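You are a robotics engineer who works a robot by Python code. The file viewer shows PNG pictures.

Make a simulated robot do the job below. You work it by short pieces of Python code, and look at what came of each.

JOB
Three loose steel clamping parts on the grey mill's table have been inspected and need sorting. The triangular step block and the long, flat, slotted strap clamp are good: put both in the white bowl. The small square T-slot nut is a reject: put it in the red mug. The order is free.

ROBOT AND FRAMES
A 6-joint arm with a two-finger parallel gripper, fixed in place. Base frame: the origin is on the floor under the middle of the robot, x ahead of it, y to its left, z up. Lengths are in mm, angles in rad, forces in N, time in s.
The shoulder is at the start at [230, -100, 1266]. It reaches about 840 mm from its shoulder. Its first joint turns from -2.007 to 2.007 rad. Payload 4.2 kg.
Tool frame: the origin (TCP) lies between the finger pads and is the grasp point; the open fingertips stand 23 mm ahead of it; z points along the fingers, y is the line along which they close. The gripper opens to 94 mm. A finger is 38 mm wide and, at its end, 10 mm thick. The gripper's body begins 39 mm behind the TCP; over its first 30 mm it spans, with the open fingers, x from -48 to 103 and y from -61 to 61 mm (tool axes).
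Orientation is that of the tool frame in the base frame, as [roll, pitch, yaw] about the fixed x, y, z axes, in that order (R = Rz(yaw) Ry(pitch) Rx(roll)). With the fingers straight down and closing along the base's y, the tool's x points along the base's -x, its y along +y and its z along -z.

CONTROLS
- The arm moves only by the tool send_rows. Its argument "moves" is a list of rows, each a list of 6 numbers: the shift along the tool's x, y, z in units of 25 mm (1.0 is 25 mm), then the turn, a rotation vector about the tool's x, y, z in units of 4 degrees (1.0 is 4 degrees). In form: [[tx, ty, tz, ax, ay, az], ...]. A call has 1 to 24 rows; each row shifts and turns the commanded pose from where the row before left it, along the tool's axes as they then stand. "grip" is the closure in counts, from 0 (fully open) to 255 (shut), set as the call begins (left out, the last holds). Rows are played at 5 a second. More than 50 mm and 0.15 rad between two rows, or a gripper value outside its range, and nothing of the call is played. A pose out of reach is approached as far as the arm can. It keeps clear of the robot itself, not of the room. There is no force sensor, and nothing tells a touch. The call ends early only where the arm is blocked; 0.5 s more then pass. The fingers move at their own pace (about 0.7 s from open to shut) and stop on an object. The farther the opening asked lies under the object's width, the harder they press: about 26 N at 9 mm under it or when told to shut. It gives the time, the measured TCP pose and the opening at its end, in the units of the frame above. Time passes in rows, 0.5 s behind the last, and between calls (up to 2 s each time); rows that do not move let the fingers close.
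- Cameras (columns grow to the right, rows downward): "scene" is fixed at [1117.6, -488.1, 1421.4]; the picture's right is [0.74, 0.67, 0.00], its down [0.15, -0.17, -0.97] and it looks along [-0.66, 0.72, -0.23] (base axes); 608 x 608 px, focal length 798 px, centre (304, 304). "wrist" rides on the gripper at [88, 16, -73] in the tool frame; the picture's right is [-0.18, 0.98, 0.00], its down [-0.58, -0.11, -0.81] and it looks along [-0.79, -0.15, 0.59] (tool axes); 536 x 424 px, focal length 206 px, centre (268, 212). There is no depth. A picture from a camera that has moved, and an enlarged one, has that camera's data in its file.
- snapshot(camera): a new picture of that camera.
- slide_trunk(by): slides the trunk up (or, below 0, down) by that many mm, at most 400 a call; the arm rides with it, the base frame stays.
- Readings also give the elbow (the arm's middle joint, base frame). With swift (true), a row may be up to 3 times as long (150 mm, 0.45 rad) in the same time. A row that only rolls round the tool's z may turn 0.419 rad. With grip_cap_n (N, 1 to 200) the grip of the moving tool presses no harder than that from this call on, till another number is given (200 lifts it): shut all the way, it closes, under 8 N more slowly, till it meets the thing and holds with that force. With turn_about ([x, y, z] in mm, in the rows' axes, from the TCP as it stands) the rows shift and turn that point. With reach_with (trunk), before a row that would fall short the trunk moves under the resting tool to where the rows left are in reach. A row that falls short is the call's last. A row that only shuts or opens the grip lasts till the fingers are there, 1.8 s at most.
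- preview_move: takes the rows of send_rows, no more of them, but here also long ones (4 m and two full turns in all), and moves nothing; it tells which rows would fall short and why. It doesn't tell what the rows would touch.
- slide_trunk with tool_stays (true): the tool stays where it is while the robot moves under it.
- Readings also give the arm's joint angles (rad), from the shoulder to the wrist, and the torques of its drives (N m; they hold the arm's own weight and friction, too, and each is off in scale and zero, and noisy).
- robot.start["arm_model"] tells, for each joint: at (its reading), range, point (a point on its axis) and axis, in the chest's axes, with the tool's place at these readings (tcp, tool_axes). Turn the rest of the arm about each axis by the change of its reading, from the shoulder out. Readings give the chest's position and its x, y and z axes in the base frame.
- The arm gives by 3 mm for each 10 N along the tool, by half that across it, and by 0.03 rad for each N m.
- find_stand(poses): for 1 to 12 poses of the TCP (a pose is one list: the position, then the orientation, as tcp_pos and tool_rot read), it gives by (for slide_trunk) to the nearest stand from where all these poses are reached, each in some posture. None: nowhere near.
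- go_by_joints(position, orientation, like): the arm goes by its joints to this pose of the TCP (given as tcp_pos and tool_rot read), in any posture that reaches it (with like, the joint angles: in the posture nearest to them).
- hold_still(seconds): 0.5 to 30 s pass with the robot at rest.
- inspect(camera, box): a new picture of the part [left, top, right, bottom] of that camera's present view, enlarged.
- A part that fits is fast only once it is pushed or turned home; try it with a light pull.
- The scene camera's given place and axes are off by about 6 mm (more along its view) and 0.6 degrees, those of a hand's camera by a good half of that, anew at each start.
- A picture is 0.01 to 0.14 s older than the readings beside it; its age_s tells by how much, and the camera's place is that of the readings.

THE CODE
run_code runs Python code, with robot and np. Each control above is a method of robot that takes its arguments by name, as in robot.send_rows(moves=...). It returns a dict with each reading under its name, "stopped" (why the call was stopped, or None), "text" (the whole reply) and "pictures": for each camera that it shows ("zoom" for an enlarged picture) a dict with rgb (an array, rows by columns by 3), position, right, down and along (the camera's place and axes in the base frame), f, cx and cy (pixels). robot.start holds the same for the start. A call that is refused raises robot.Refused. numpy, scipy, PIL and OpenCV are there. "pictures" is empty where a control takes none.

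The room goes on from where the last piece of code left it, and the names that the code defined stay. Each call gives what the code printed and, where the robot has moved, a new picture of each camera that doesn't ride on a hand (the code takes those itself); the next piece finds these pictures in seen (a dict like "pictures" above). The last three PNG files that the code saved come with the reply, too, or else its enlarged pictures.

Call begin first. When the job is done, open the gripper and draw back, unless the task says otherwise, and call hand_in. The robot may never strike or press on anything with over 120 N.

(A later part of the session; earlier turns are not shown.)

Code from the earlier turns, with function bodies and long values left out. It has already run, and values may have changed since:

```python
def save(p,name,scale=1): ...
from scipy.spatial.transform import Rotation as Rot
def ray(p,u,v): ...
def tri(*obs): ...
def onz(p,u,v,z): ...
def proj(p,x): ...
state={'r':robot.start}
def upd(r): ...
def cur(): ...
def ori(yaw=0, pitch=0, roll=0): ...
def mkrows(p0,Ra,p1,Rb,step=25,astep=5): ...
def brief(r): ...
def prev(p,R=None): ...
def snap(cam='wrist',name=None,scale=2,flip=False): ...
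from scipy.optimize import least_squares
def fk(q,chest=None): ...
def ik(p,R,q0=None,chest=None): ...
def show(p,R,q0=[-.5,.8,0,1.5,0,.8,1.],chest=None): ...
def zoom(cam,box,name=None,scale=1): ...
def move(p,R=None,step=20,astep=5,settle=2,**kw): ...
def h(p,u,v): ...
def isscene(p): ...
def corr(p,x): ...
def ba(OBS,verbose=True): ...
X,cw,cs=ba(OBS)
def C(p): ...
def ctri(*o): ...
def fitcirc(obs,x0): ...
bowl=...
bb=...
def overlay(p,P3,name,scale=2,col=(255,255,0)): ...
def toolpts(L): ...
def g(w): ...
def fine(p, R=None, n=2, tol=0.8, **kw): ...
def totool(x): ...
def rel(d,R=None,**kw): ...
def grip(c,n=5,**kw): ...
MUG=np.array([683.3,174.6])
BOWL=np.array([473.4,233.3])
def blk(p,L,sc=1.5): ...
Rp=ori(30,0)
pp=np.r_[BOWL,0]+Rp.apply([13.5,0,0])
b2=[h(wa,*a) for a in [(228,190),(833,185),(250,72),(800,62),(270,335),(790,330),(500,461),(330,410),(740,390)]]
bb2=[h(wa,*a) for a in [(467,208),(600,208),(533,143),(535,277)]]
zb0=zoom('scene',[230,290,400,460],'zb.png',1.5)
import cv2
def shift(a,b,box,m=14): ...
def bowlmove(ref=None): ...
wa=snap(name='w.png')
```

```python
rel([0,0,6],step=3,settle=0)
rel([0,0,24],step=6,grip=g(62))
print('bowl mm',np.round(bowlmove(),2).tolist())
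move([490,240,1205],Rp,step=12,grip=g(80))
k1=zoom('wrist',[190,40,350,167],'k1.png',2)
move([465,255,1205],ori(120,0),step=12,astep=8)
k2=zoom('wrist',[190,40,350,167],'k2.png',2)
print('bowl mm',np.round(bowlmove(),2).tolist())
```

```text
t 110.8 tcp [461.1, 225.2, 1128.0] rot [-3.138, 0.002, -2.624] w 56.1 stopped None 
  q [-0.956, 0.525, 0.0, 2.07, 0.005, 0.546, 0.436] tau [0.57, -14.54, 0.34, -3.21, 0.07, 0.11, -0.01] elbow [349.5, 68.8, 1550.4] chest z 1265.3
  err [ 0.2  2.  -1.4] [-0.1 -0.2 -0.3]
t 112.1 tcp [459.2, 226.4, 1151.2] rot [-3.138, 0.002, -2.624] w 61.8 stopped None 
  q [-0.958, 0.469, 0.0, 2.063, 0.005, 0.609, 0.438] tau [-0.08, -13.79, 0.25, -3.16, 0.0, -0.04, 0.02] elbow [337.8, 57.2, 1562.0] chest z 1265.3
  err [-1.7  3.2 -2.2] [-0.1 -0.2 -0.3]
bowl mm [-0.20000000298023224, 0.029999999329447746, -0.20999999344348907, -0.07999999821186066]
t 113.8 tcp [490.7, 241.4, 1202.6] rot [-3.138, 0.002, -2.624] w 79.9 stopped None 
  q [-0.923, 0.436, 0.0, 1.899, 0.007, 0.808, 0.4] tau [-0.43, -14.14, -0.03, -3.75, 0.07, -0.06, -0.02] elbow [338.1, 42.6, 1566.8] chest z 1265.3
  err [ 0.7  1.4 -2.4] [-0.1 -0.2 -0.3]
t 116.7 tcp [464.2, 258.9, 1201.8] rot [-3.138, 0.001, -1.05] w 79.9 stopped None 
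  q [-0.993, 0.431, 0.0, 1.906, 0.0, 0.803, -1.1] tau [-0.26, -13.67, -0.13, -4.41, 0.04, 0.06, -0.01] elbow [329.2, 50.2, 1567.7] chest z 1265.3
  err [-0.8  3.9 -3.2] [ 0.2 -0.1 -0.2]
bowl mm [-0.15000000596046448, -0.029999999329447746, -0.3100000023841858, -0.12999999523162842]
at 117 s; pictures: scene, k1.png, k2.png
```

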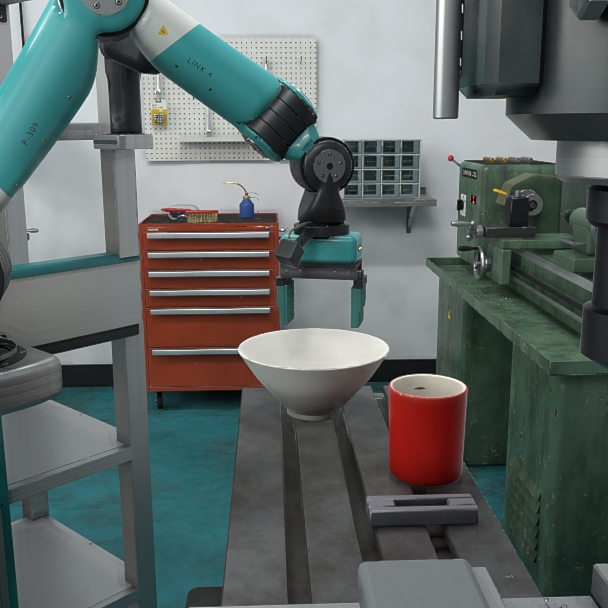

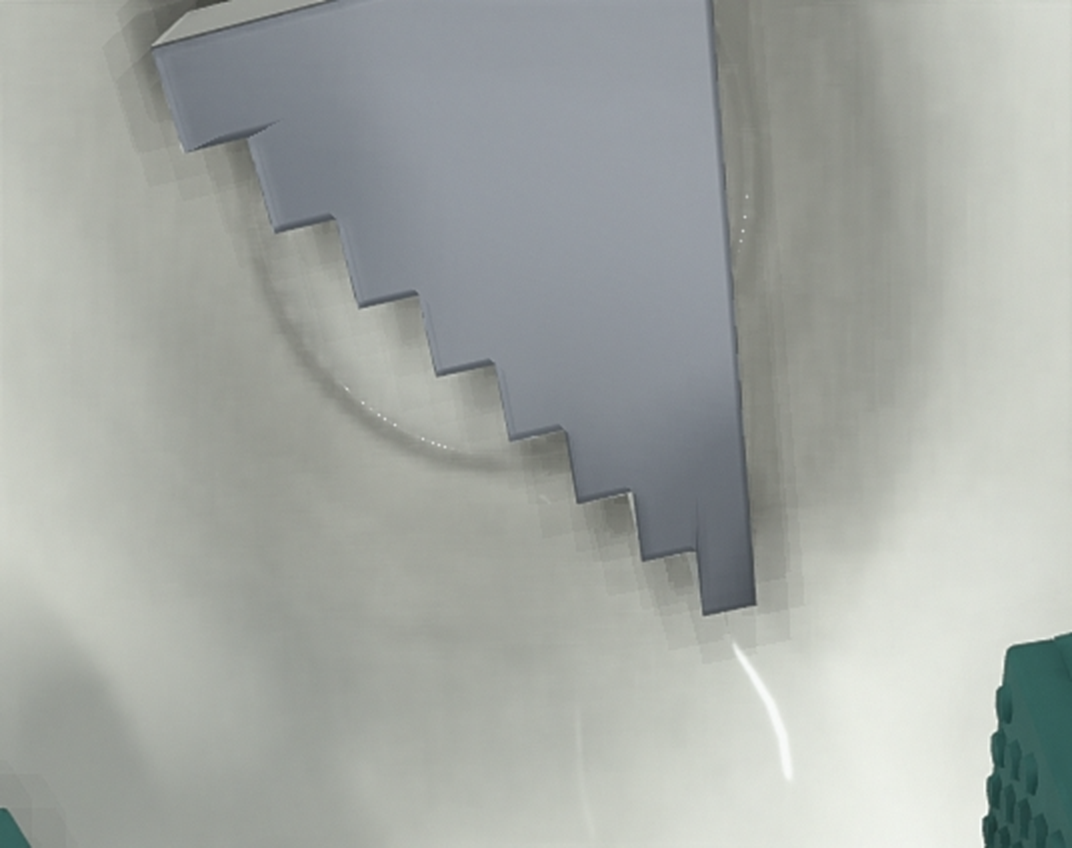

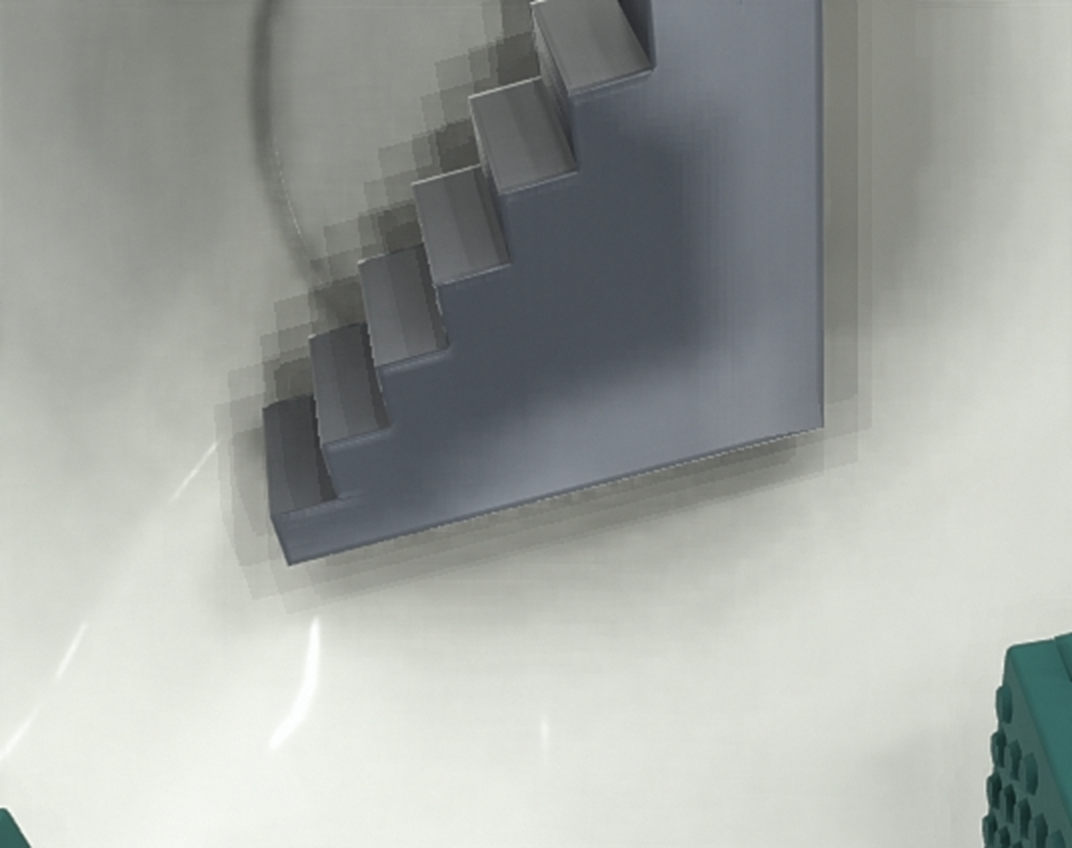

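```python
st=lambda k:(65-8.125*k,6.5*(k+1))
O=[(k1,(65,0),(756,604)),(k1,(0,52),(153,47)),(k2,(0,0),(823,427)),(k2,(65,0),(289,565))]
O+=[(k1,st(k),uv) for k,uv in enumerate([(703,615),(643,560),(578,503),(511,441),(437,376),(359,308),(275,233),(186,152)])]
O+=[(k2,st(k),uv) for k,uv in enumerate([(278,516),(326,447),(382,371),(441,286),(503,195),(572,95)])]
def bp(x,s,n,d=0): return x[:3]+Rot.from_rotvec(x[3:]).apply([s,-n,-d])
s=least_squares(lambda x:np.concatenate([proj(C(p),bp(x,*m))-np.array(uv)/2 for p,m,uv in O]),[440,250,1115,0,0,.5]);xb=s.x
print(np.abs(s.fun).max(),[bp(xb,*m) for m in [(0,0),(65,0),(0,52),(23,18.4)]]);nb=Rot.from_rotvec(xb[3:]).apply([0,0,1]);print(np.round(nb,3).tolist(),np.degrees(np.arccos(nb[2])))
print('bottom',[(np.linalg.norm(bp(xb,*m,25)[:2]-BOWL).round(1),bp(xb,*m,25)[2].round(1)) for m in [(0,0),(65,0),(0,52)]])
S=[X[n] for n in ('S_nearL','S_nearR','S_farR','S_farL')];Sc=sum(S)/4;ds=(S[2]+S[3]-S[0]-S[1])[:2];ds/=np.linalg.norm(ds);dn=np.array([-ds[1],ds[0]])
ys=np.degrees(np.arctan2(ds[1],ds[0]));print(Sc,ys,'mug s,n',(MUG-Sc[:2])@ds,(MUG-Sc[:2])@dn)
move([600,90,1225],ori(70,0),step=20,astep=8,settle=0)
move([740,65,1215],ori(ys,0),step=20,astep=8,grip=g(60))
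wa=snap(name='w.png');k3=zoom('wrist',[190,40,350,167],'k3.png',2)
```

```text
2.765843973409119 [array([ 434.3,  239.7, 1110.6]), array([ 490. ,  272. , 1119.6]), array([ 460.1,  194.6, 1112.8]), array([ 463.1,  235.2, 1114.5])]
[-0.141, -0.033, 0.989] 8.335442616011496
bottom [(np.float64(36.3), np.float64(1085.8)), (np.float64(44.4), np.float64(1094.8)), (np.float64(39.1), np.float64(1088.0))]
[ 737.1   88.6 1087.3] 45.46493968419165 mug s,n 23.609238936508962 98.68795669648452
t 119.4 tcp [601.9, 91.6, 1225.1] rot [-3.141, 0.002, -1.924] w 79.9 stopped None 
  q [-0.478, 0.372, 0.0, 1.922, -0.002, 0.846, -0.738] tau [-0.66, -13.16, 0.07, -4.01, 0.04, -0.02, -0.09] elbow [375.8, -26.0, 1578.2] chest z 1265.3
  err [1.9 1.6 0.1] [ 0.1 -0.1 -0.2]
t 121.5 tcp [738.3, 63.7, 1213.0] rot [3.139, -0.001, -2.351] w 59.9 stopped None 
  q [-0.312, 0.681, 0.0, 1.421, -0.002, 1.042, -0.476] tau [-0.26, -18.71, 0.16, -4.99, 0.07, -0.02, -0.02] elbow [467.0, -27.0, 1512.8] chest z 1265.3
  err [-1.7 -1.3 -2. ] [ 0.1  0.1 -0.2]
at 122 s; pictures: scene, w.png, k3.png
```

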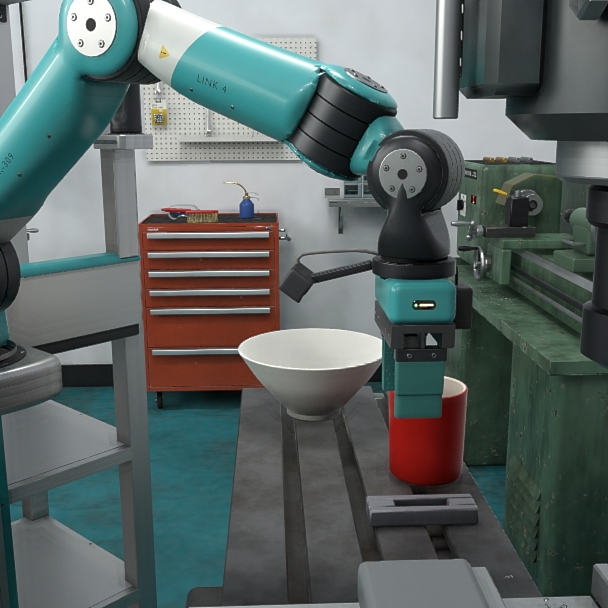

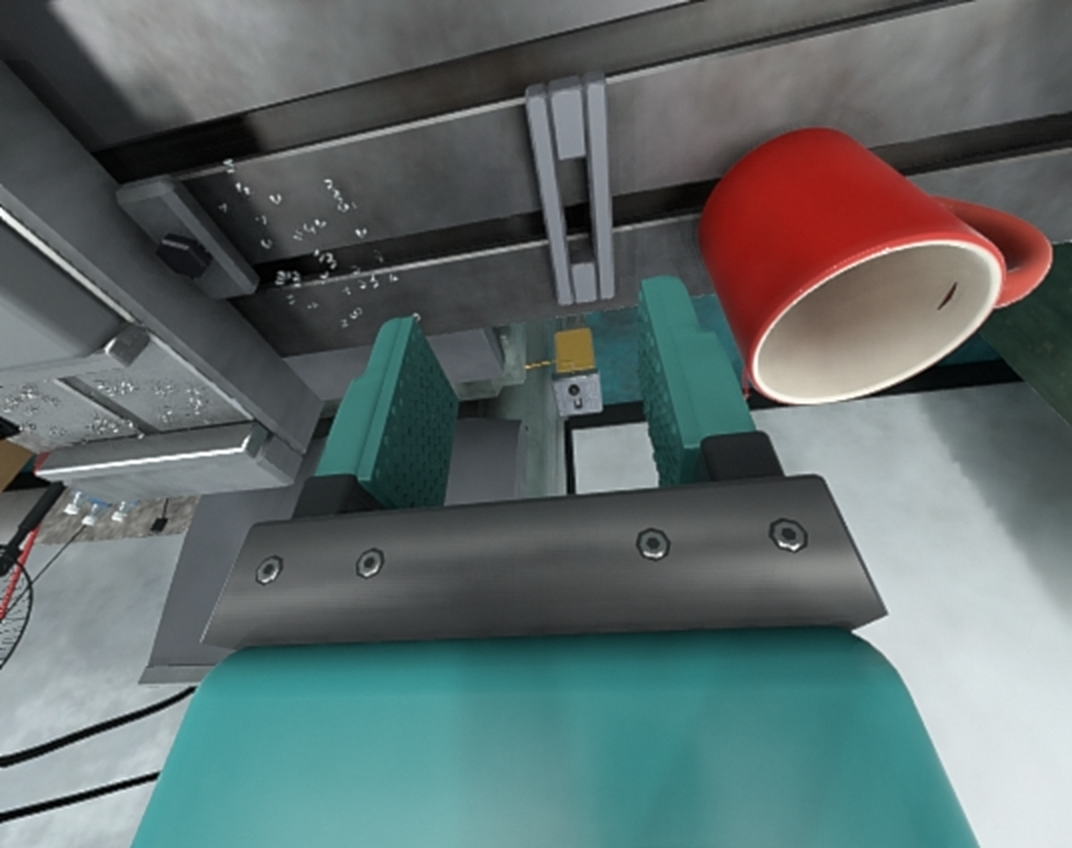

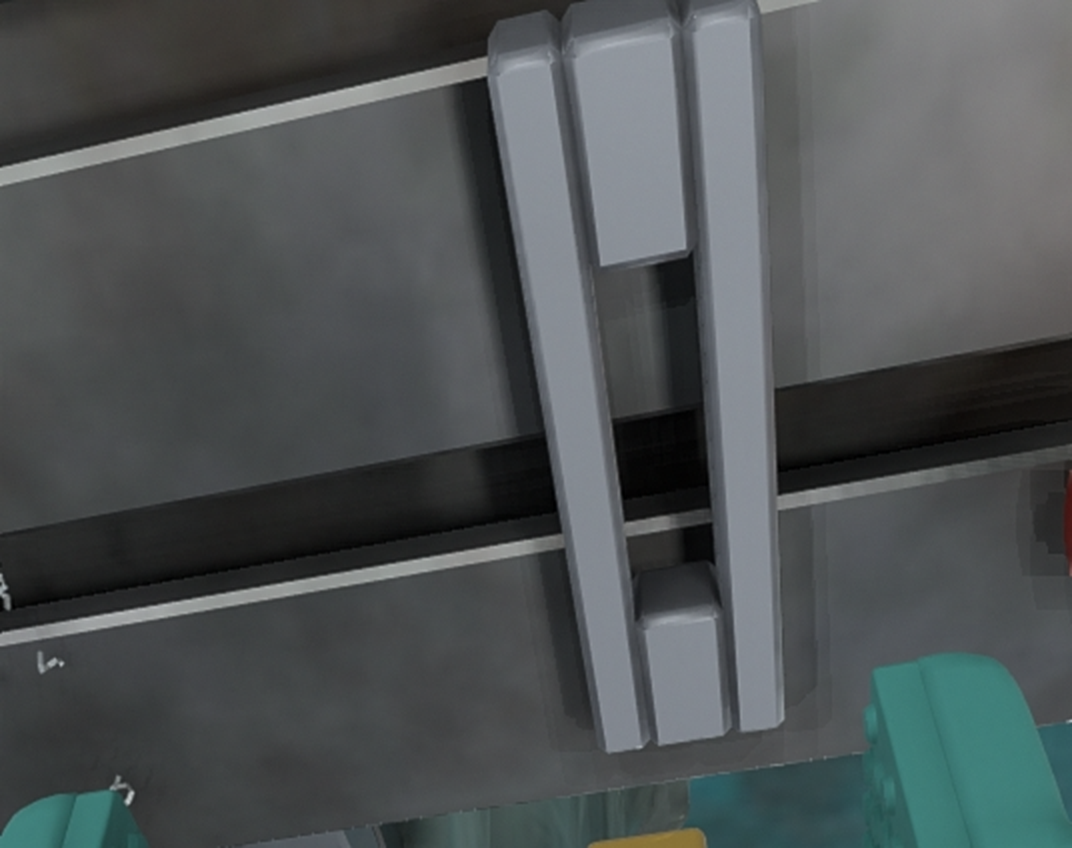

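```python
Q=[onz(C(k3),u/2,v/2,1087.3) for u,v in [(494,70),(757,22),(783,722),(606,751)]]
print(Q,sum(Q)/4)
Sc=sum(Q)/4
Rs=ori(ys+0.3,0)
ps=Sc[:2]-4*dn; print(ps)
zm0=zoom('scene',[360,350,500,490])
state['off']=np.array([0,-1.5,1.5])
fine([ps[0]-4*dn[0],ps[1]-4*dn[1],1160],Rs,step=10,n=1,tol=1.5,grip=g(52))
fine([ps[0],ps[1],1128],Rs,step=8,n=1,tol=1.5)
wa=snap(name='w.png')
print('mug in tool',totool(np.r_[MUG,1169]))
```

```text
[array([ 712.3,   43.1, 1087.3]), array([ 691.4,   65.7, 1087.3]), array([ 760.4,  134.5, 1087.3]), array([ 782.2,  113. , 1087.3])] [ 736.6   89.1 1087.3]
[739.4  86.3]
t 123.2 tcp [741.0, 81.2, 1157.6] rot [3.141, -0.001, -2.351] w 51.7 stopped None 
  q [-0.342, 0.775, 0.0, 1.431, -0.002, 0.935, -0.447] tau [-0.7, -19.87, 0.12, -4.42, -0.1, -0.03, -0.03] elbow [485.3, -6.4, 1488.9] chest z 1265.3
  err [-1.3 -0.8 -3.9] [-0.   0.1 -0.5]
t 123.9 tcp [743.5, 83.8, 1159.3] rot [3.141, -0.001, -2.351] w 51.7 stopped None 
  q [-0.344, 0.778, 0.0, 1.419, -0.002, 0.944, -0.445] tau [0.03, -19.46, 0.05, -4.4, -0.04, -0.04, -0.07] elbow [488.5, -9.4, 1488.7] chest z 1265.3
  err [ 0.4  0.2 -3.9] [-0.   0.1 -0.5]
t 125.4 tcp [740.7, 88.6, 1131.0] rot [3.141, -0.001, -2.351] w 51.7 stopped None 
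  q [-0.354, 0.824, 0.0, 1.44, -0.002, 0.878, -0.436] tau [-0.12, -19.78, 0.26, -4.57, -0.02, 0.1, -0.06] elbow [494.3, -5.6, 1478.4] chest z 1265.3
  err [ 0.4  2.2 -0.2] [-0.   0.1 -0.5]
t 126.1 tcp [738.6, 86.8, 1127.8] rot [3.139, -0.001, -2.351] w 51.7 stopped None 
  q [-0.351, 0.822, 0.0, 1.454, -0.002, 0.866, -0.438] tau [-0.33, -19.58, 0.51, -4.51, -0.06, 0.09, 0.0] elbow [494.3, -5.6, 1478.4] chest z 1265.3
  err [-0.8  2.  -1.3] [ 0.1  0.1 -0.5]
mug in tool [-23.5 101.2 -41. ]
at 126 s; pictures: scene, w.png
```

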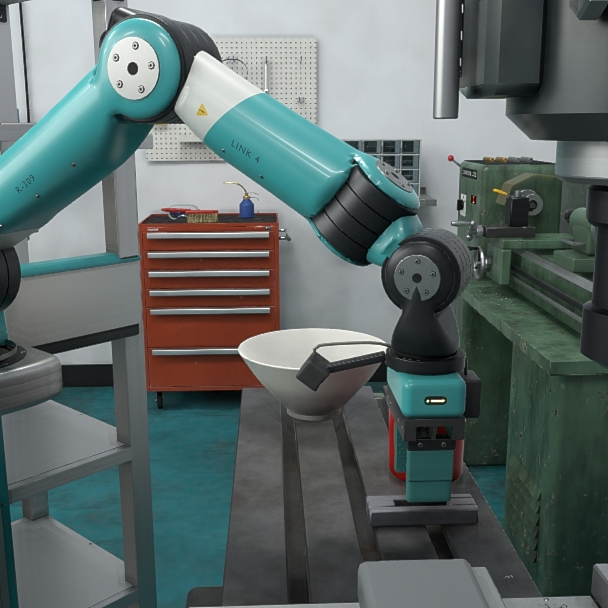

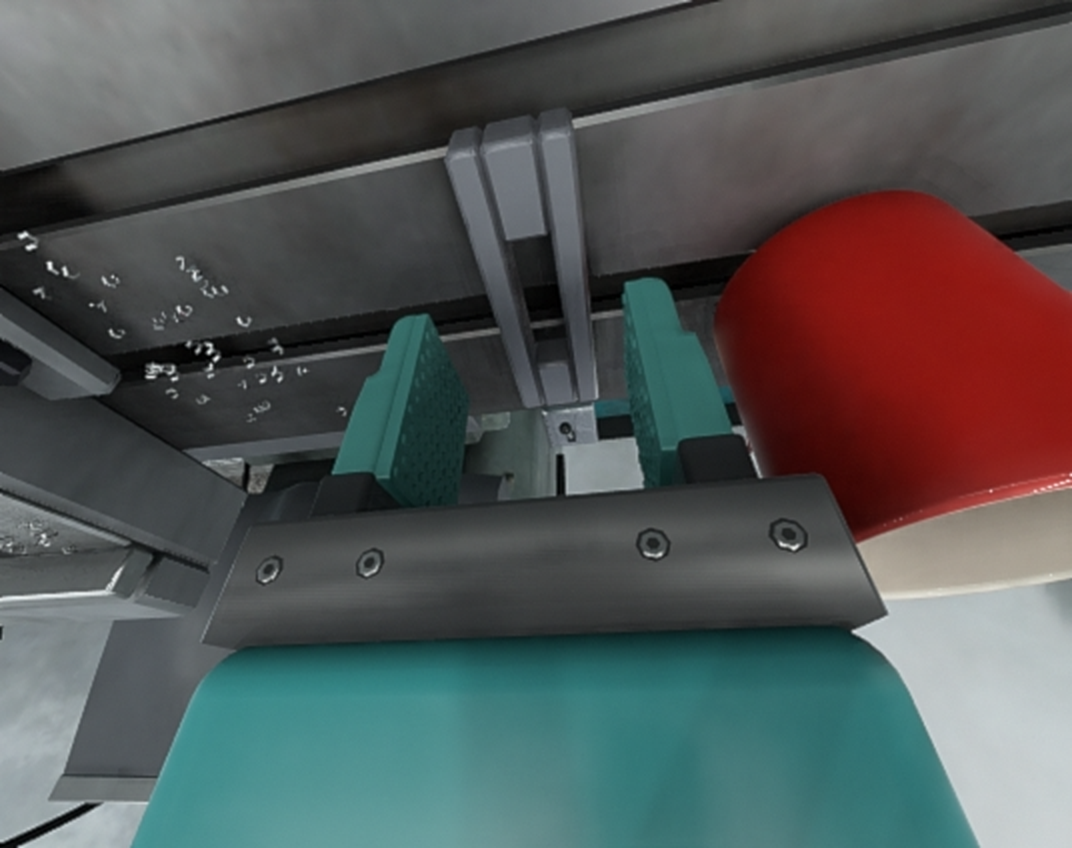

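```python
zr=cur()[0][2]+42
rail=[totool(onz(C(wa),u/2,v/2,zr)) for u,v in [(823,476),(252,523)]];print(rail)
assert abs(rail[0][1])<54
rel([0.8,-0.8,-18],step=6)
rel([0,0,-14],step=5)
wa=snap(name='w.png'); za=zoom('scene',[350,420,510,580],'z.png',1.5)
print('mug in tool',totool(np.r_[MUG,1169]),'strap',totool(Sc))
```

```text
[array([ 28.9,  46.3, -41.9]), array([ 30.9, -45.8, -42.1])]
t 127.4 tcp [739.8, 84.8, 1109.7] rot [3.139, -0.001, -2.351] w 51.7 stopped None 
  q [-0.347, 0.855, 0.0, 1.454, -0.002, 0.834, -0.442] tau [0.06, -20.39, -0.25, -4.28, -0.01, 0.07, -0.06] elbow [499.2, -2.2, 1470.2] chest z 1265.3
  err [-0.4  0.8 -1.4] [ 0.1  0.1 -0.5]
t 128.5 tcp [740.0, 85.0, 1095.9] rot [3.139, -0.001, -2.351] w 51.7 stopped None 
  q [-0.347, 0.881, 0.0, 1.454, -0.002, 0.806, -0.442] tau [0.0, -20.63, -0.02, -4.18, -0.04, 0.03, -0.01] elbow [504.1, 1.0, 1463.2] chest z 1265.3
  err [-0.2  1.  -1.2] [ 0.1  0.1 -0.5]
mug in tool [-23.7 103.5 -72.9] strap [-0.5  5.3  8.6]
at 129 s; pictures: scene, w.png, z.png
```

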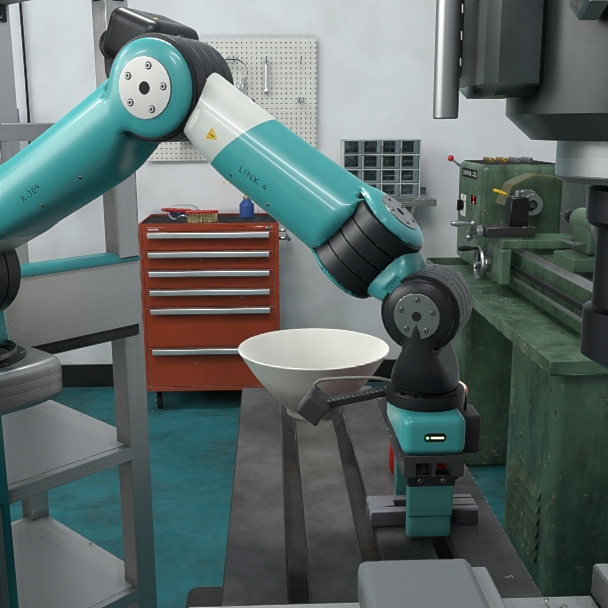

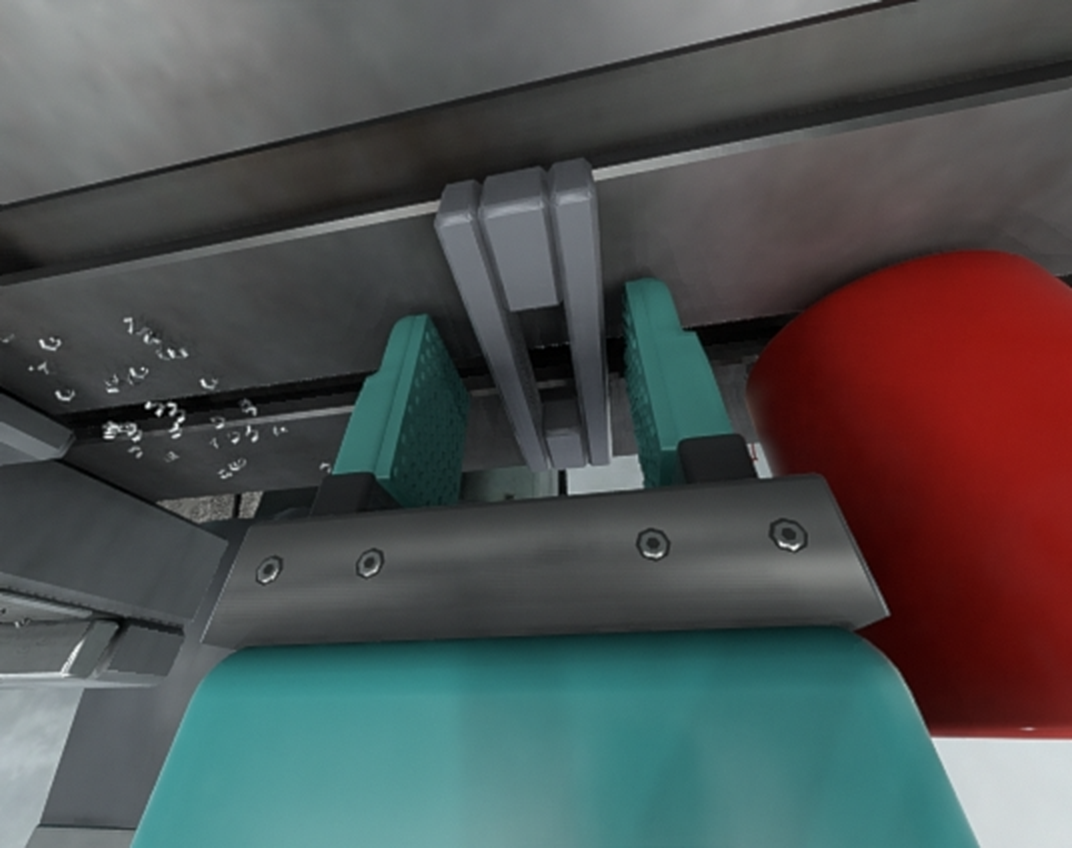

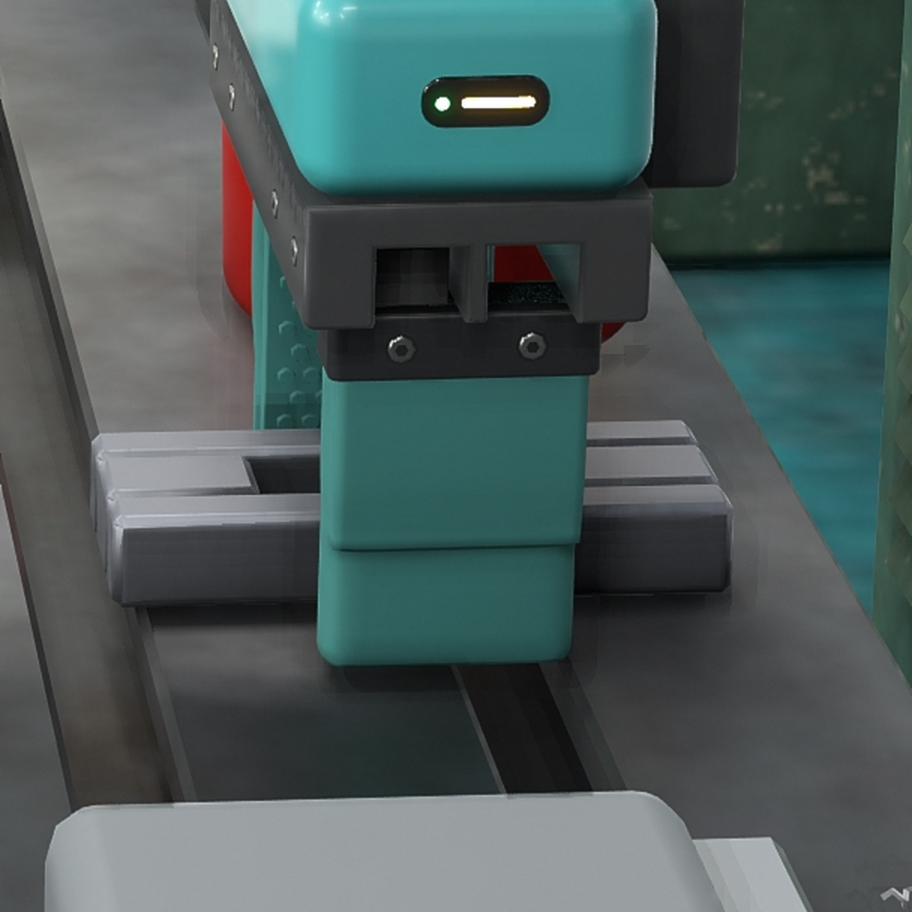

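```python
rel([0,0,-1.5])
grip(g(42),2);grip(g(36),2)
grip(255,7,grip_cap_n=20)
wg0=zoom('wrist',[180,70,380,250],'g0.png',1.5); pg0=cur()
rel([1.5,-1.5,8],step=8)
r=upd(robot.hold_still(seconds=2));brief(r)
wg1=zoom('wrist',[180,70,380,250],'g1.png',1.5)
```

```text
t 129.2 tcp [739.8, 83.6, 1093.2] rot [3.141, -0.001, -2.351] w 51.7 stopped None 
  q [-0.347, 0.883, 0.0, 1.454, -0.002, 0.805, -0.442] tau [-0.4, -20.19, 0.51, -4.13, 0.0, 0.1, -0.03] elbow [506.3, -2.2, 1459.1] chest z 1265.3
  err [-0.4 -0.4 -2.4] [-0.   0.1 -0.5]
t 130.0 tcp [739.6, 83.8, 1093.0] rot [3.139, -0.001, -2.351] w 42.0 stopped None 
  q [-0.349, 0.883, 0.0, 1.454, -0.002, 0.805, -0.442] tau [0.02, -19.91, 0.32, -4.35, -0.03, -0.02, 0.0] elbow [506.3, -2.2, 1459.1] chest z 1265.3
t 130.8 tcp [739.6, 83.9, 1093.0] rot [3.139, -0.001, -2.351] w 35.9 stopped None 
  q [-0.349, 0.883, 0.0, 1.454, -0.002, 0.805, -0.442] tau [0.39, -19.81, -0.18, -4.23, 0.09, -0.02, -0.02] elbow [506.3, -2.2, 1459.1] chest z 1265.3
t 132.6 tcp [739.6, 83.8, 1092.9] rot [3.141, -0.001, -2.351] w 31.7 stopped None 
  q [-0.349, 0.883, 0.0, 1.454, -0.002, 0.803, -0.442] tau [-0.1, -19.81, 0.31, -4.32, 0.03, -0.15, -0.09] elbow [506.3, -2.2, 1459.1] chest z 1265.3
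t 133.7 tcp [740.9, 85.0, 1101.4] rot [3.139, -0.001, -2.351] w 31.7 stopped None 
  q [-0.346, 0.871, 0.0, 1.447, -0.002, 0.824, -0.443] tau [-0.06, -21.12, 0.33, -5.2, -0.04, 0.11, -0.02] elbow [502.4, -0.4, 1462.6] chest z 1265.2
  err [-0.8  2.5 -2.2] [ 0.1  0.1 -0.5]
t 135.7 tcp [740.8, 85.1, 1101.3] rot [3.139, -0.001, -2.351] w 31.7 stopped None 
  q [-0.346, 0.873, 0.0, 1.447, -0.002, 0.824, -0.443] tau [0.18, -21.56, 0.14, -5.03, 0.01, -0.02, -0.02] elbow [502.4, -0.4, 1462.6] chest z 1265.3
at 136 s; pictures: scene, g0.png, g1.png
```

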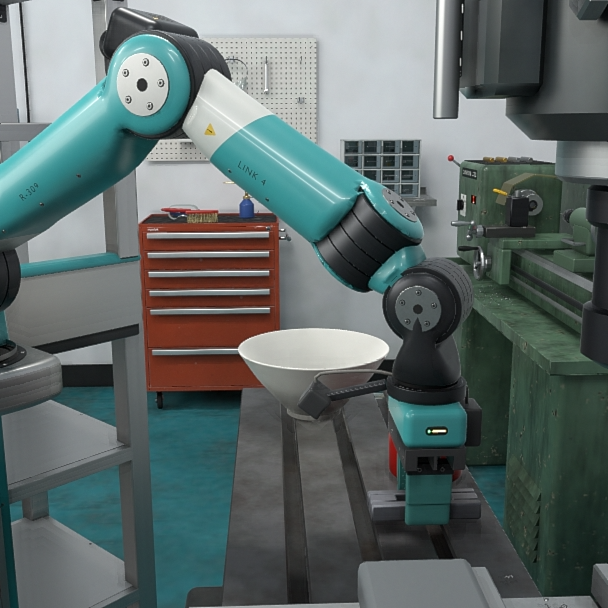

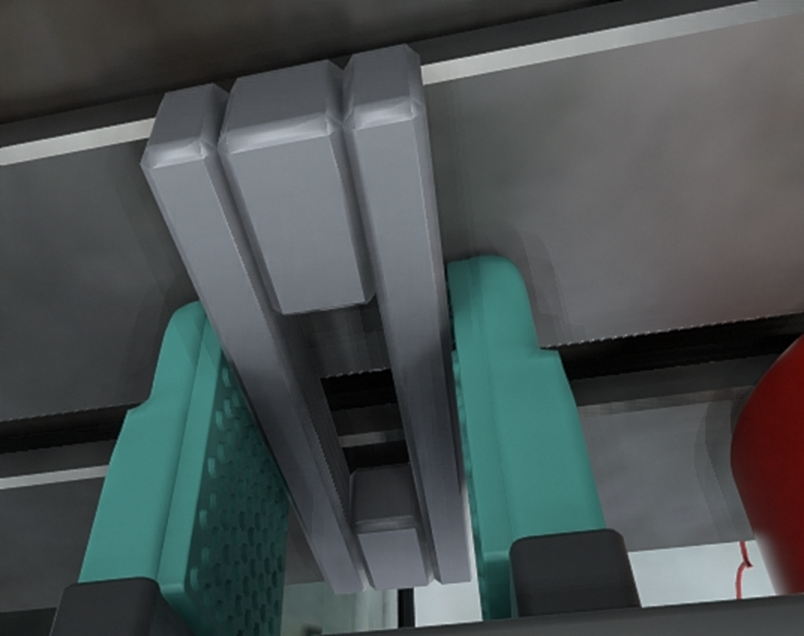

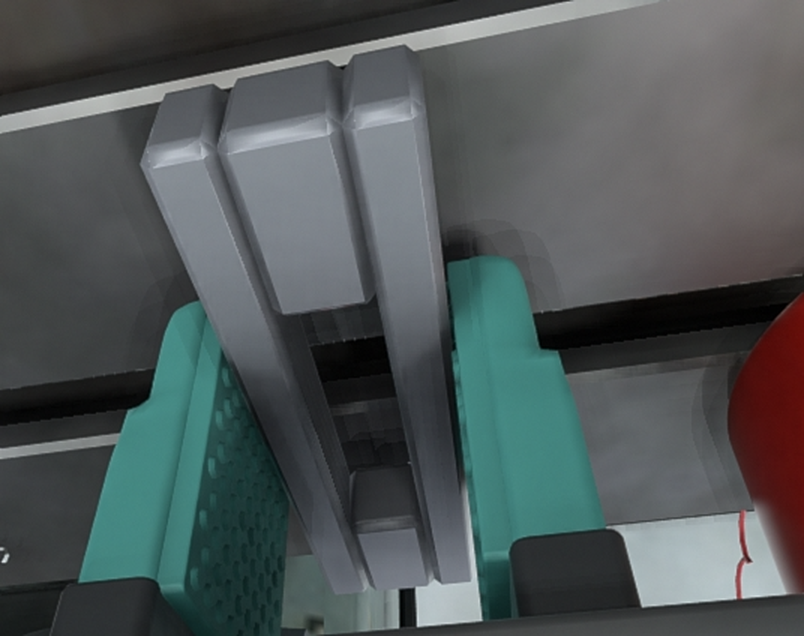

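```python
def rin(z): return np.interp(z,[1082.5,1086,1095,1103,1113,1123,1133],[31,36,44.4,51,59,67,75])
P0=bp(xb,23,18.4)
def onplane(x,y): return np.array([x,y,P0[2]-(nb[0]*(x-P0[0])+nb[1]*(y-P0[1]))/nb[2]])
ax=np.cross([0,0,1],nb);Rt=Rot.from_rotvec(ax/np.linalg.norm(ax)*np.arccos(nb[2]))
for yaw in (50,65,80,95,110):
  for c in [(465,235),(468,233.5),(470,233)]:
    R=Rt*ori(yaw,0);o=onplane(*c)
    cl=[rin(x[2])-np.linalg.norm(x[:2]-BOWL) for x in [o+R.apply([a,b,0]) for a in(-50,50) for b in(-16,16)]]
    print(yaw,c,np.array(cl))
Rq=Rt*ori(85,0); pq=onplane(468,233.5)+21.5*nb; print(pq)
show(list(pq),Rq,state['r']['joint angles'])
rel([6,-8,22],step=7,settle=0)
move([720,45,1150],step=12,settle=0)
move([620,75,1210],ori(65,0),step=12,settle=0)
move([pq[0],pq[1],1210],ori(85,0),step=12)
wa=snap(name='w.png')
prev(pq+[0,0,40],Rq)
```

```text
50 (465, 235) [20.  12.5  2.4 -3.8]
50 (468, 233.5) [18.8 13.5  2.8 -1.6]
50 (470, 233) [17.7 13.6  3.5  0.1]
65 (465, 235) [17.2  8.8  5.8 -1.6]
65 (468, 233.5) [17.  10.6  5.5 -0.1]
65 (470, 233) [16.3 11.2  5.6  1.2]
80 (465, 235) [13.8  5.1  9.5  1.2]
80 (468, 233.5) [14.5  7.6  8.3  2. ]
80 (470, 233) [14.4  8.7  7.9  2.8]
95 (465, 235) [10.2  1.7 13.3  4.5]
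95 (468, 233.5) [11.7  4.7 11.3  4.5]
95 (470, 233) [12.1  6.3 10.4  4.8]
110 (465, 235) [ 6.4 -1.2 16.7  8.2]
110 (468, 233.5) [ 8.7  2.2 14.1  7.3]
110 (470, 233) [ 9.7  4.1 12.8  7.1]
[ 465.   232.8 1136.4]
[np.float64(464.96383146875644), np.float64(232.79555992803074), np.float64(1136.4404870113044)] q [-1.03, 0.49, 0.0, 2.11, 0.12, 0.44, -0.51] err 0.0 elbow [ 333.    67.4 1557.4] j5 [ 412.2  197.9 1376.2] j6 [ 440.   227.  1311.6]
t 136.8 tcp [746.9, 75.4, 1124.4] rot [3.141, -0.001, -2.351] w 31.7 stopped None 
  q [-0.326, 0.84, 0.0, 1.431, -0.002, 0.871, -0.464] tau [-0.11, -21.7, -0.12, -5.3, 0.05, 0.01, 0.01] elbow [497.5, -7.7, 1473.7] chest z 1265.3
  err [-0.8  0.9 -1.2] [-0.   0.1 -0.5]
t 138.1 tcp [717.8, 47.1, 1147.0] rot [3.139, -0.001, -2.351] w 31.7 stopped None 
  q [-0.291, 0.712, 0.0, 1.6, -0.002, 0.829, -0.499] tau [-0.18, -19.36, 0.17, -5.23, 0.05, 0.1, -0.08] elbow [474.6, -27.8, 1508.9] chest z 1265.2
  err [-2.2  2.1 -3. ] [ 0.1  0.1 -0.5]
t 140.9 tcp [620.4, 74.9, 1209.7] rot [-3.141, 0.001, -2.013] w 31.7 stopped None 
  q [-0.424, 0.417, 0.0, 1.904, 0.002, 0.82, -0.707] tau [0.09, -14.96, 0.07, -5.74, -0.09, 0.17, -0.03] elbow [390.3, -28.1, 1570.6] chest z 1265.3
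  err [ 0.4 -0.1 -0.3] [ 0.  -0.1 -0.3]
t 145.3 tcp [466.8, 237.3, 1208.8] rot [3.138, 0.0, -1.664] w 31.7 stopped None 
  q [-0.958, 0.382, 0.0, 1.963, -0.005, 0.796, -0.515] tau [0.32, -14.68, -0.21, -4.74, -0.12, -0.07, -0.04] elbow [325.5, 33.7, 1578.2] chest z 1265.3
  err [ 1.8  4.5 -1.2] [ 0.   0.2 -0.3]
every row is in reach
at 145 s; pictures: scene, w.png
```

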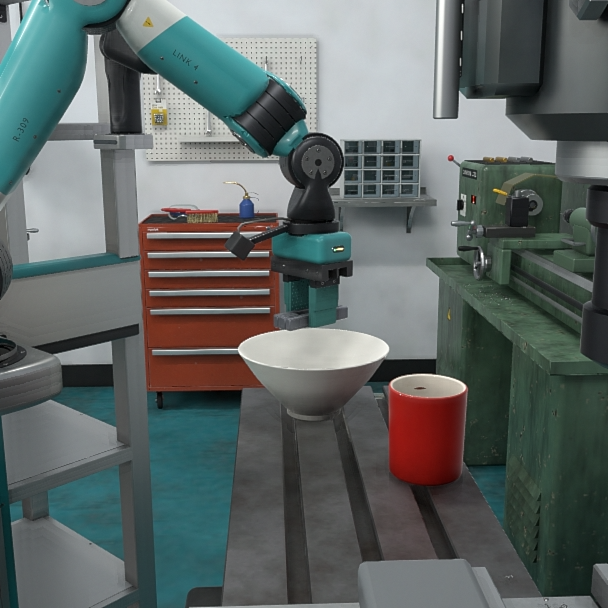

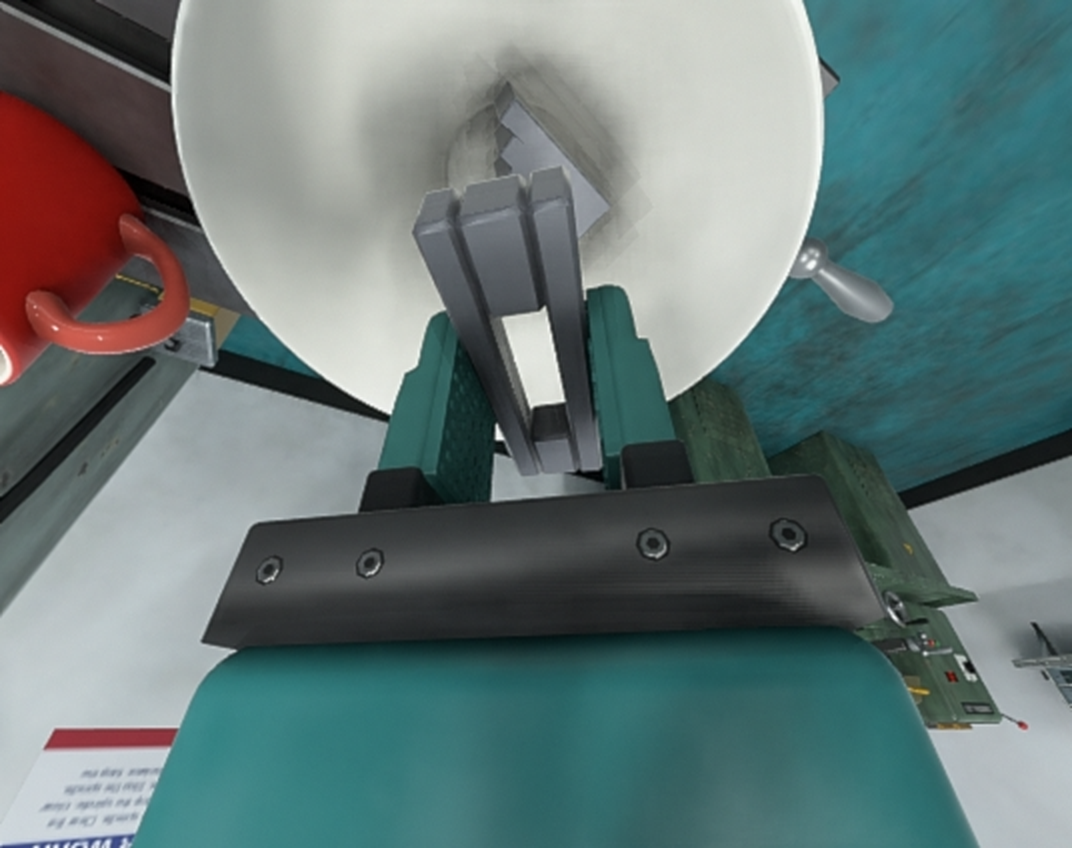

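```python
Rq=Rt*ori(92,0); pq=onplane(468,233.5)+21.5*nb; print(pq)
state['off']=np.array([-0.5,-3.,2.])
fine(pq+[0,0,32],Rq,step=10,astep=3,n=1,tol=1.5)
fine(pq+[0,0,7],Rq,step=5,n=1,tol=1.5)
wa=snap(name='w.png'); zb1=zoom('scene',[230,290,400,460],'zb.png',1.5);print(bowlmove())
```

```text
[ 465.   232.8 1136.4]
t 146.6 tcp [462.7, 233.2, 1168.2] rot [-2.999, 0.029, -1.541] w 31.7 stopped None 
  q [-1.028, 0.415, 0.0, 2.091, 0.122, 0.529, -0.639] tau [0.2, -14.84, 0.2, -4.54, 0.21, -0.05, -0.05] elbow [318.9, 48.6, 1570.0] chest z 1265.3
  err [-1.8  3.4 -2.2] [ 0.1  0.  -0.4]
t 147.3 tcp [464.8, 233.9, 1168.5] rot [-3.0, 0.029, -1.541] w 31.7 stopped None 
  q [-1.023, 0.417, 0.0, 2.087, 0.12, 0.532, -0.641] tau [-0.48, -14.46, 0.04, -4.2, 0.3, -0.26, 0.01] elbow [321.5, 49.9, 1572.1] chest z 1265.3
  err [-1.2  4.4 -2.1] [ 0.1  0.1 -0.4]
t 149.0 tcp [467.0, 233.9, 1143.9] rot [-3.0, 0.029, -1.541] w 31.7 stopped None 
  q [-1.019, 0.475, 0.0, 2.098, 0.115, 0.463, -0.637] tau [0.04, -14.84, 0.02, -4.03, 0.25, -0.07, -0.09] elbow [332.6, 64.9, 1556.9] chest z 1265.3
  err [ 1.   4.4 -1.7] [ 0.1  0.1 -0.4]
t 149.7 tcp [466.4, 232.6, 1142.6] rot [-3.0, 0.029, -1.541] w 31.7 stopped None 
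  q [-1.019, 0.475, 0.0, 2.107, 0.115, 0.457, -0.635] tau [-0.05, -14.58, 0.19, -4.12, 0.21, -0.04, -0.02] elbow [330.7, 67.3, 1559.2] chest z 1265.3
  err [ 1.8  3.9 -2.7] [ 0.1  0.1 -0.4]
[-0.2  0.  -0.2 -0.1]
at 150 s; pictures: scene, w.png, zb.png
```

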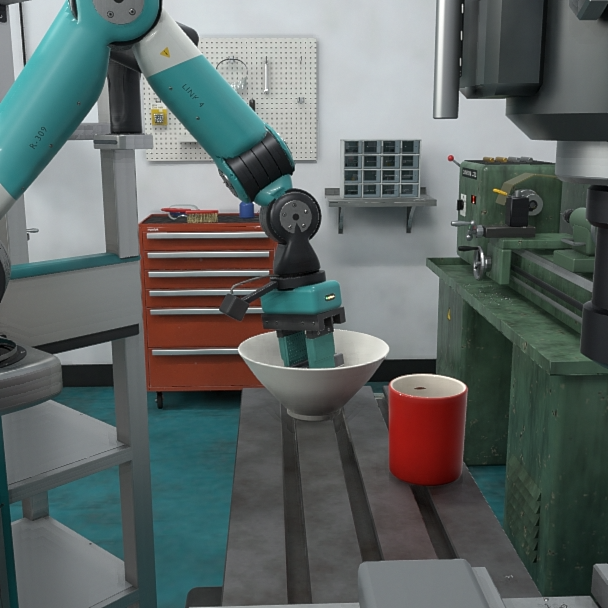

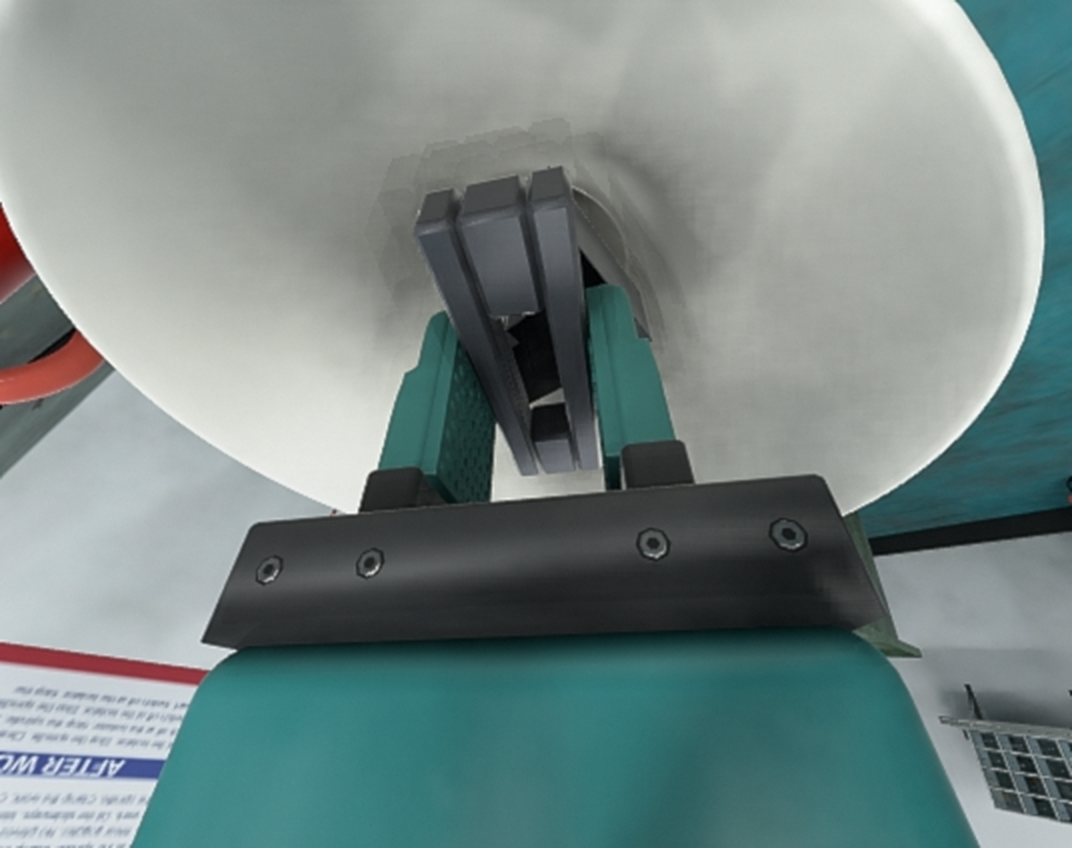

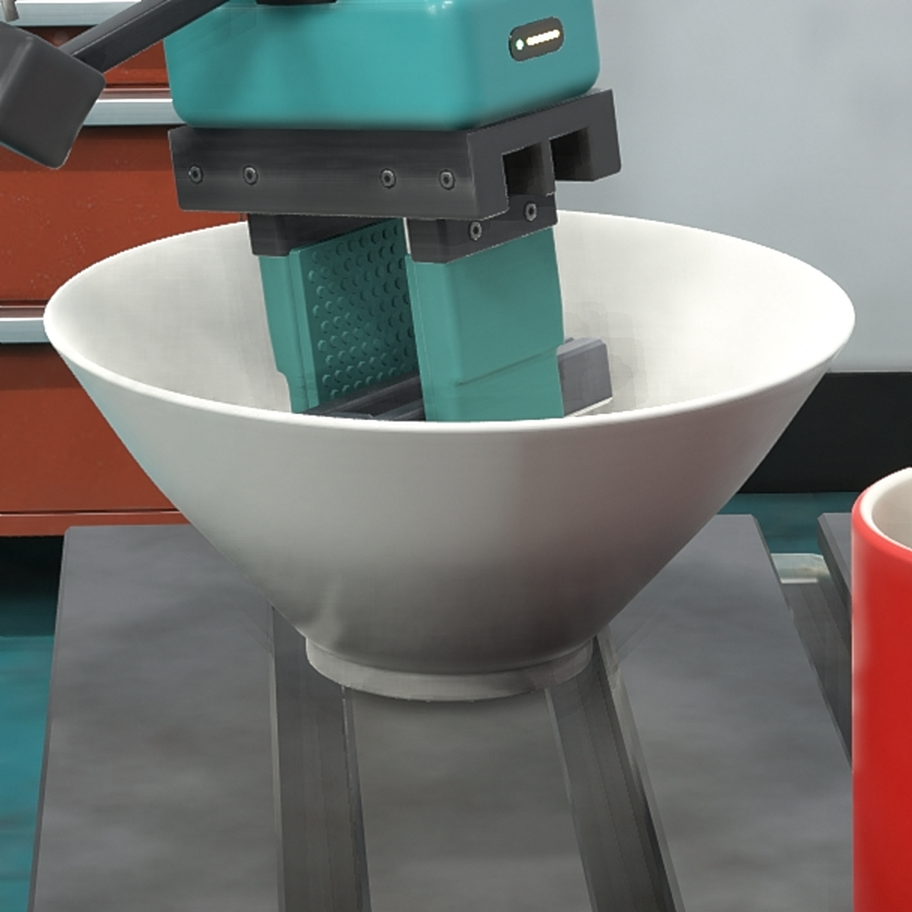

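```python
for i in range(4):
    dz=min(2,cur()[0][2]-pq[2])
    if dz<0.4: break
    rel([-0.3,0,-dz],settle=2); d=bowlmove(zb1); print('bowl mm',d)
    if np.abs(d).max()>0.4: break
grip(g(38),6); print('bowl mm',bowlmove(zb1))
wa=snap(name='w.png')
```

```text
t 150.4 tcp [466.3, 232.2, 1141.3] rot [-3.0, 0.029, -1.541] w 31.7 stopped None 
  q [-1.019, 0.476, 0.0, 2.107, 0.115, 0.454, -0.635] tau [-0.3, -15.15, 0.49, -3.63, 0.28, -0.14, -0.06] elbow [331.4, 64.1, 1562.4] chest z 1265.3
  err [ 2.   3.5 -2. ] [ 0.1  0.1 -0.4]
bowl mm [-0.  0.  0.  0.]
t 151.1 tcp [465.8, 232.6, 1139.4] rot [-3.0, 0.029, -1.541] w 31.7 stopped None 
  q [-1.021, 0.482, 0.0, 2.105, 0.115, 0.45, -0.632] tau [-0.54, -15.38, 0.25, -3.69, 0.3, -0.16, 0.02] elbow [331.7, 64.1, 1558.3] chest z 1265.3
  err [ 1.8  3.9 -1.9] [ 0.1  0.1 -0.4]
bowl mm [-0.  0.  0.  0.]
t 151.8 tcp [464.6, 231.1, 1138.6] rot [-2.999, 0.026, -1.54] w 31.7 stopped None 
  q [-1.025, 0.483, 0.0, 2.107, 0.117, 0.449, -0.628] tau [0.4, -14.46, -0.01, -3.64, 0.22, -0.13, -0.07] elbow [329.6, 67.2, 1562.6] chest z 1265.3
  err [ 0.9  2.4 -0.7] [-0.1  0.  -0.3]
bowl mm [-0.  0.  0.  0.]
t 152.5 tcp [464.0, 233.9, 1139.0] rot [-3.0, 0.023, -1.542] w 31.7 stopped None 
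  q [-1.03, 0.485, 0.0, 2.105, 0.12, 0.452, -0.627] tau [-0.98, -12.98, 0.25, -3.12, -0.21, -0.35, 0.04] elbow [329.1, 68.0, 1559.0] chest z 1265.4
  err [0.6 5.2 1.7] [-0.3  0.1 -0.5]
bowl mm [-0.  0. -0.  0.]
t 154.1 tcp [464.2, 233.7, 1135.5] rot [-2.997, 0.024, -1.543] w 38.1 stopped None 
  q [-1.03, 0.49, 0.0, 2.107, 0.122, 0.445, -0.627] tau [-0.36, -13.87, -0.38, -3.36, 0.0, -0.01, -0.03] elbow [327.3, 68.4, 1559.7] chest z 1265.3
bowl mm [-0.  -0.1 -0.  -0.1]
at 154 s; pictures: scene, w.png
```

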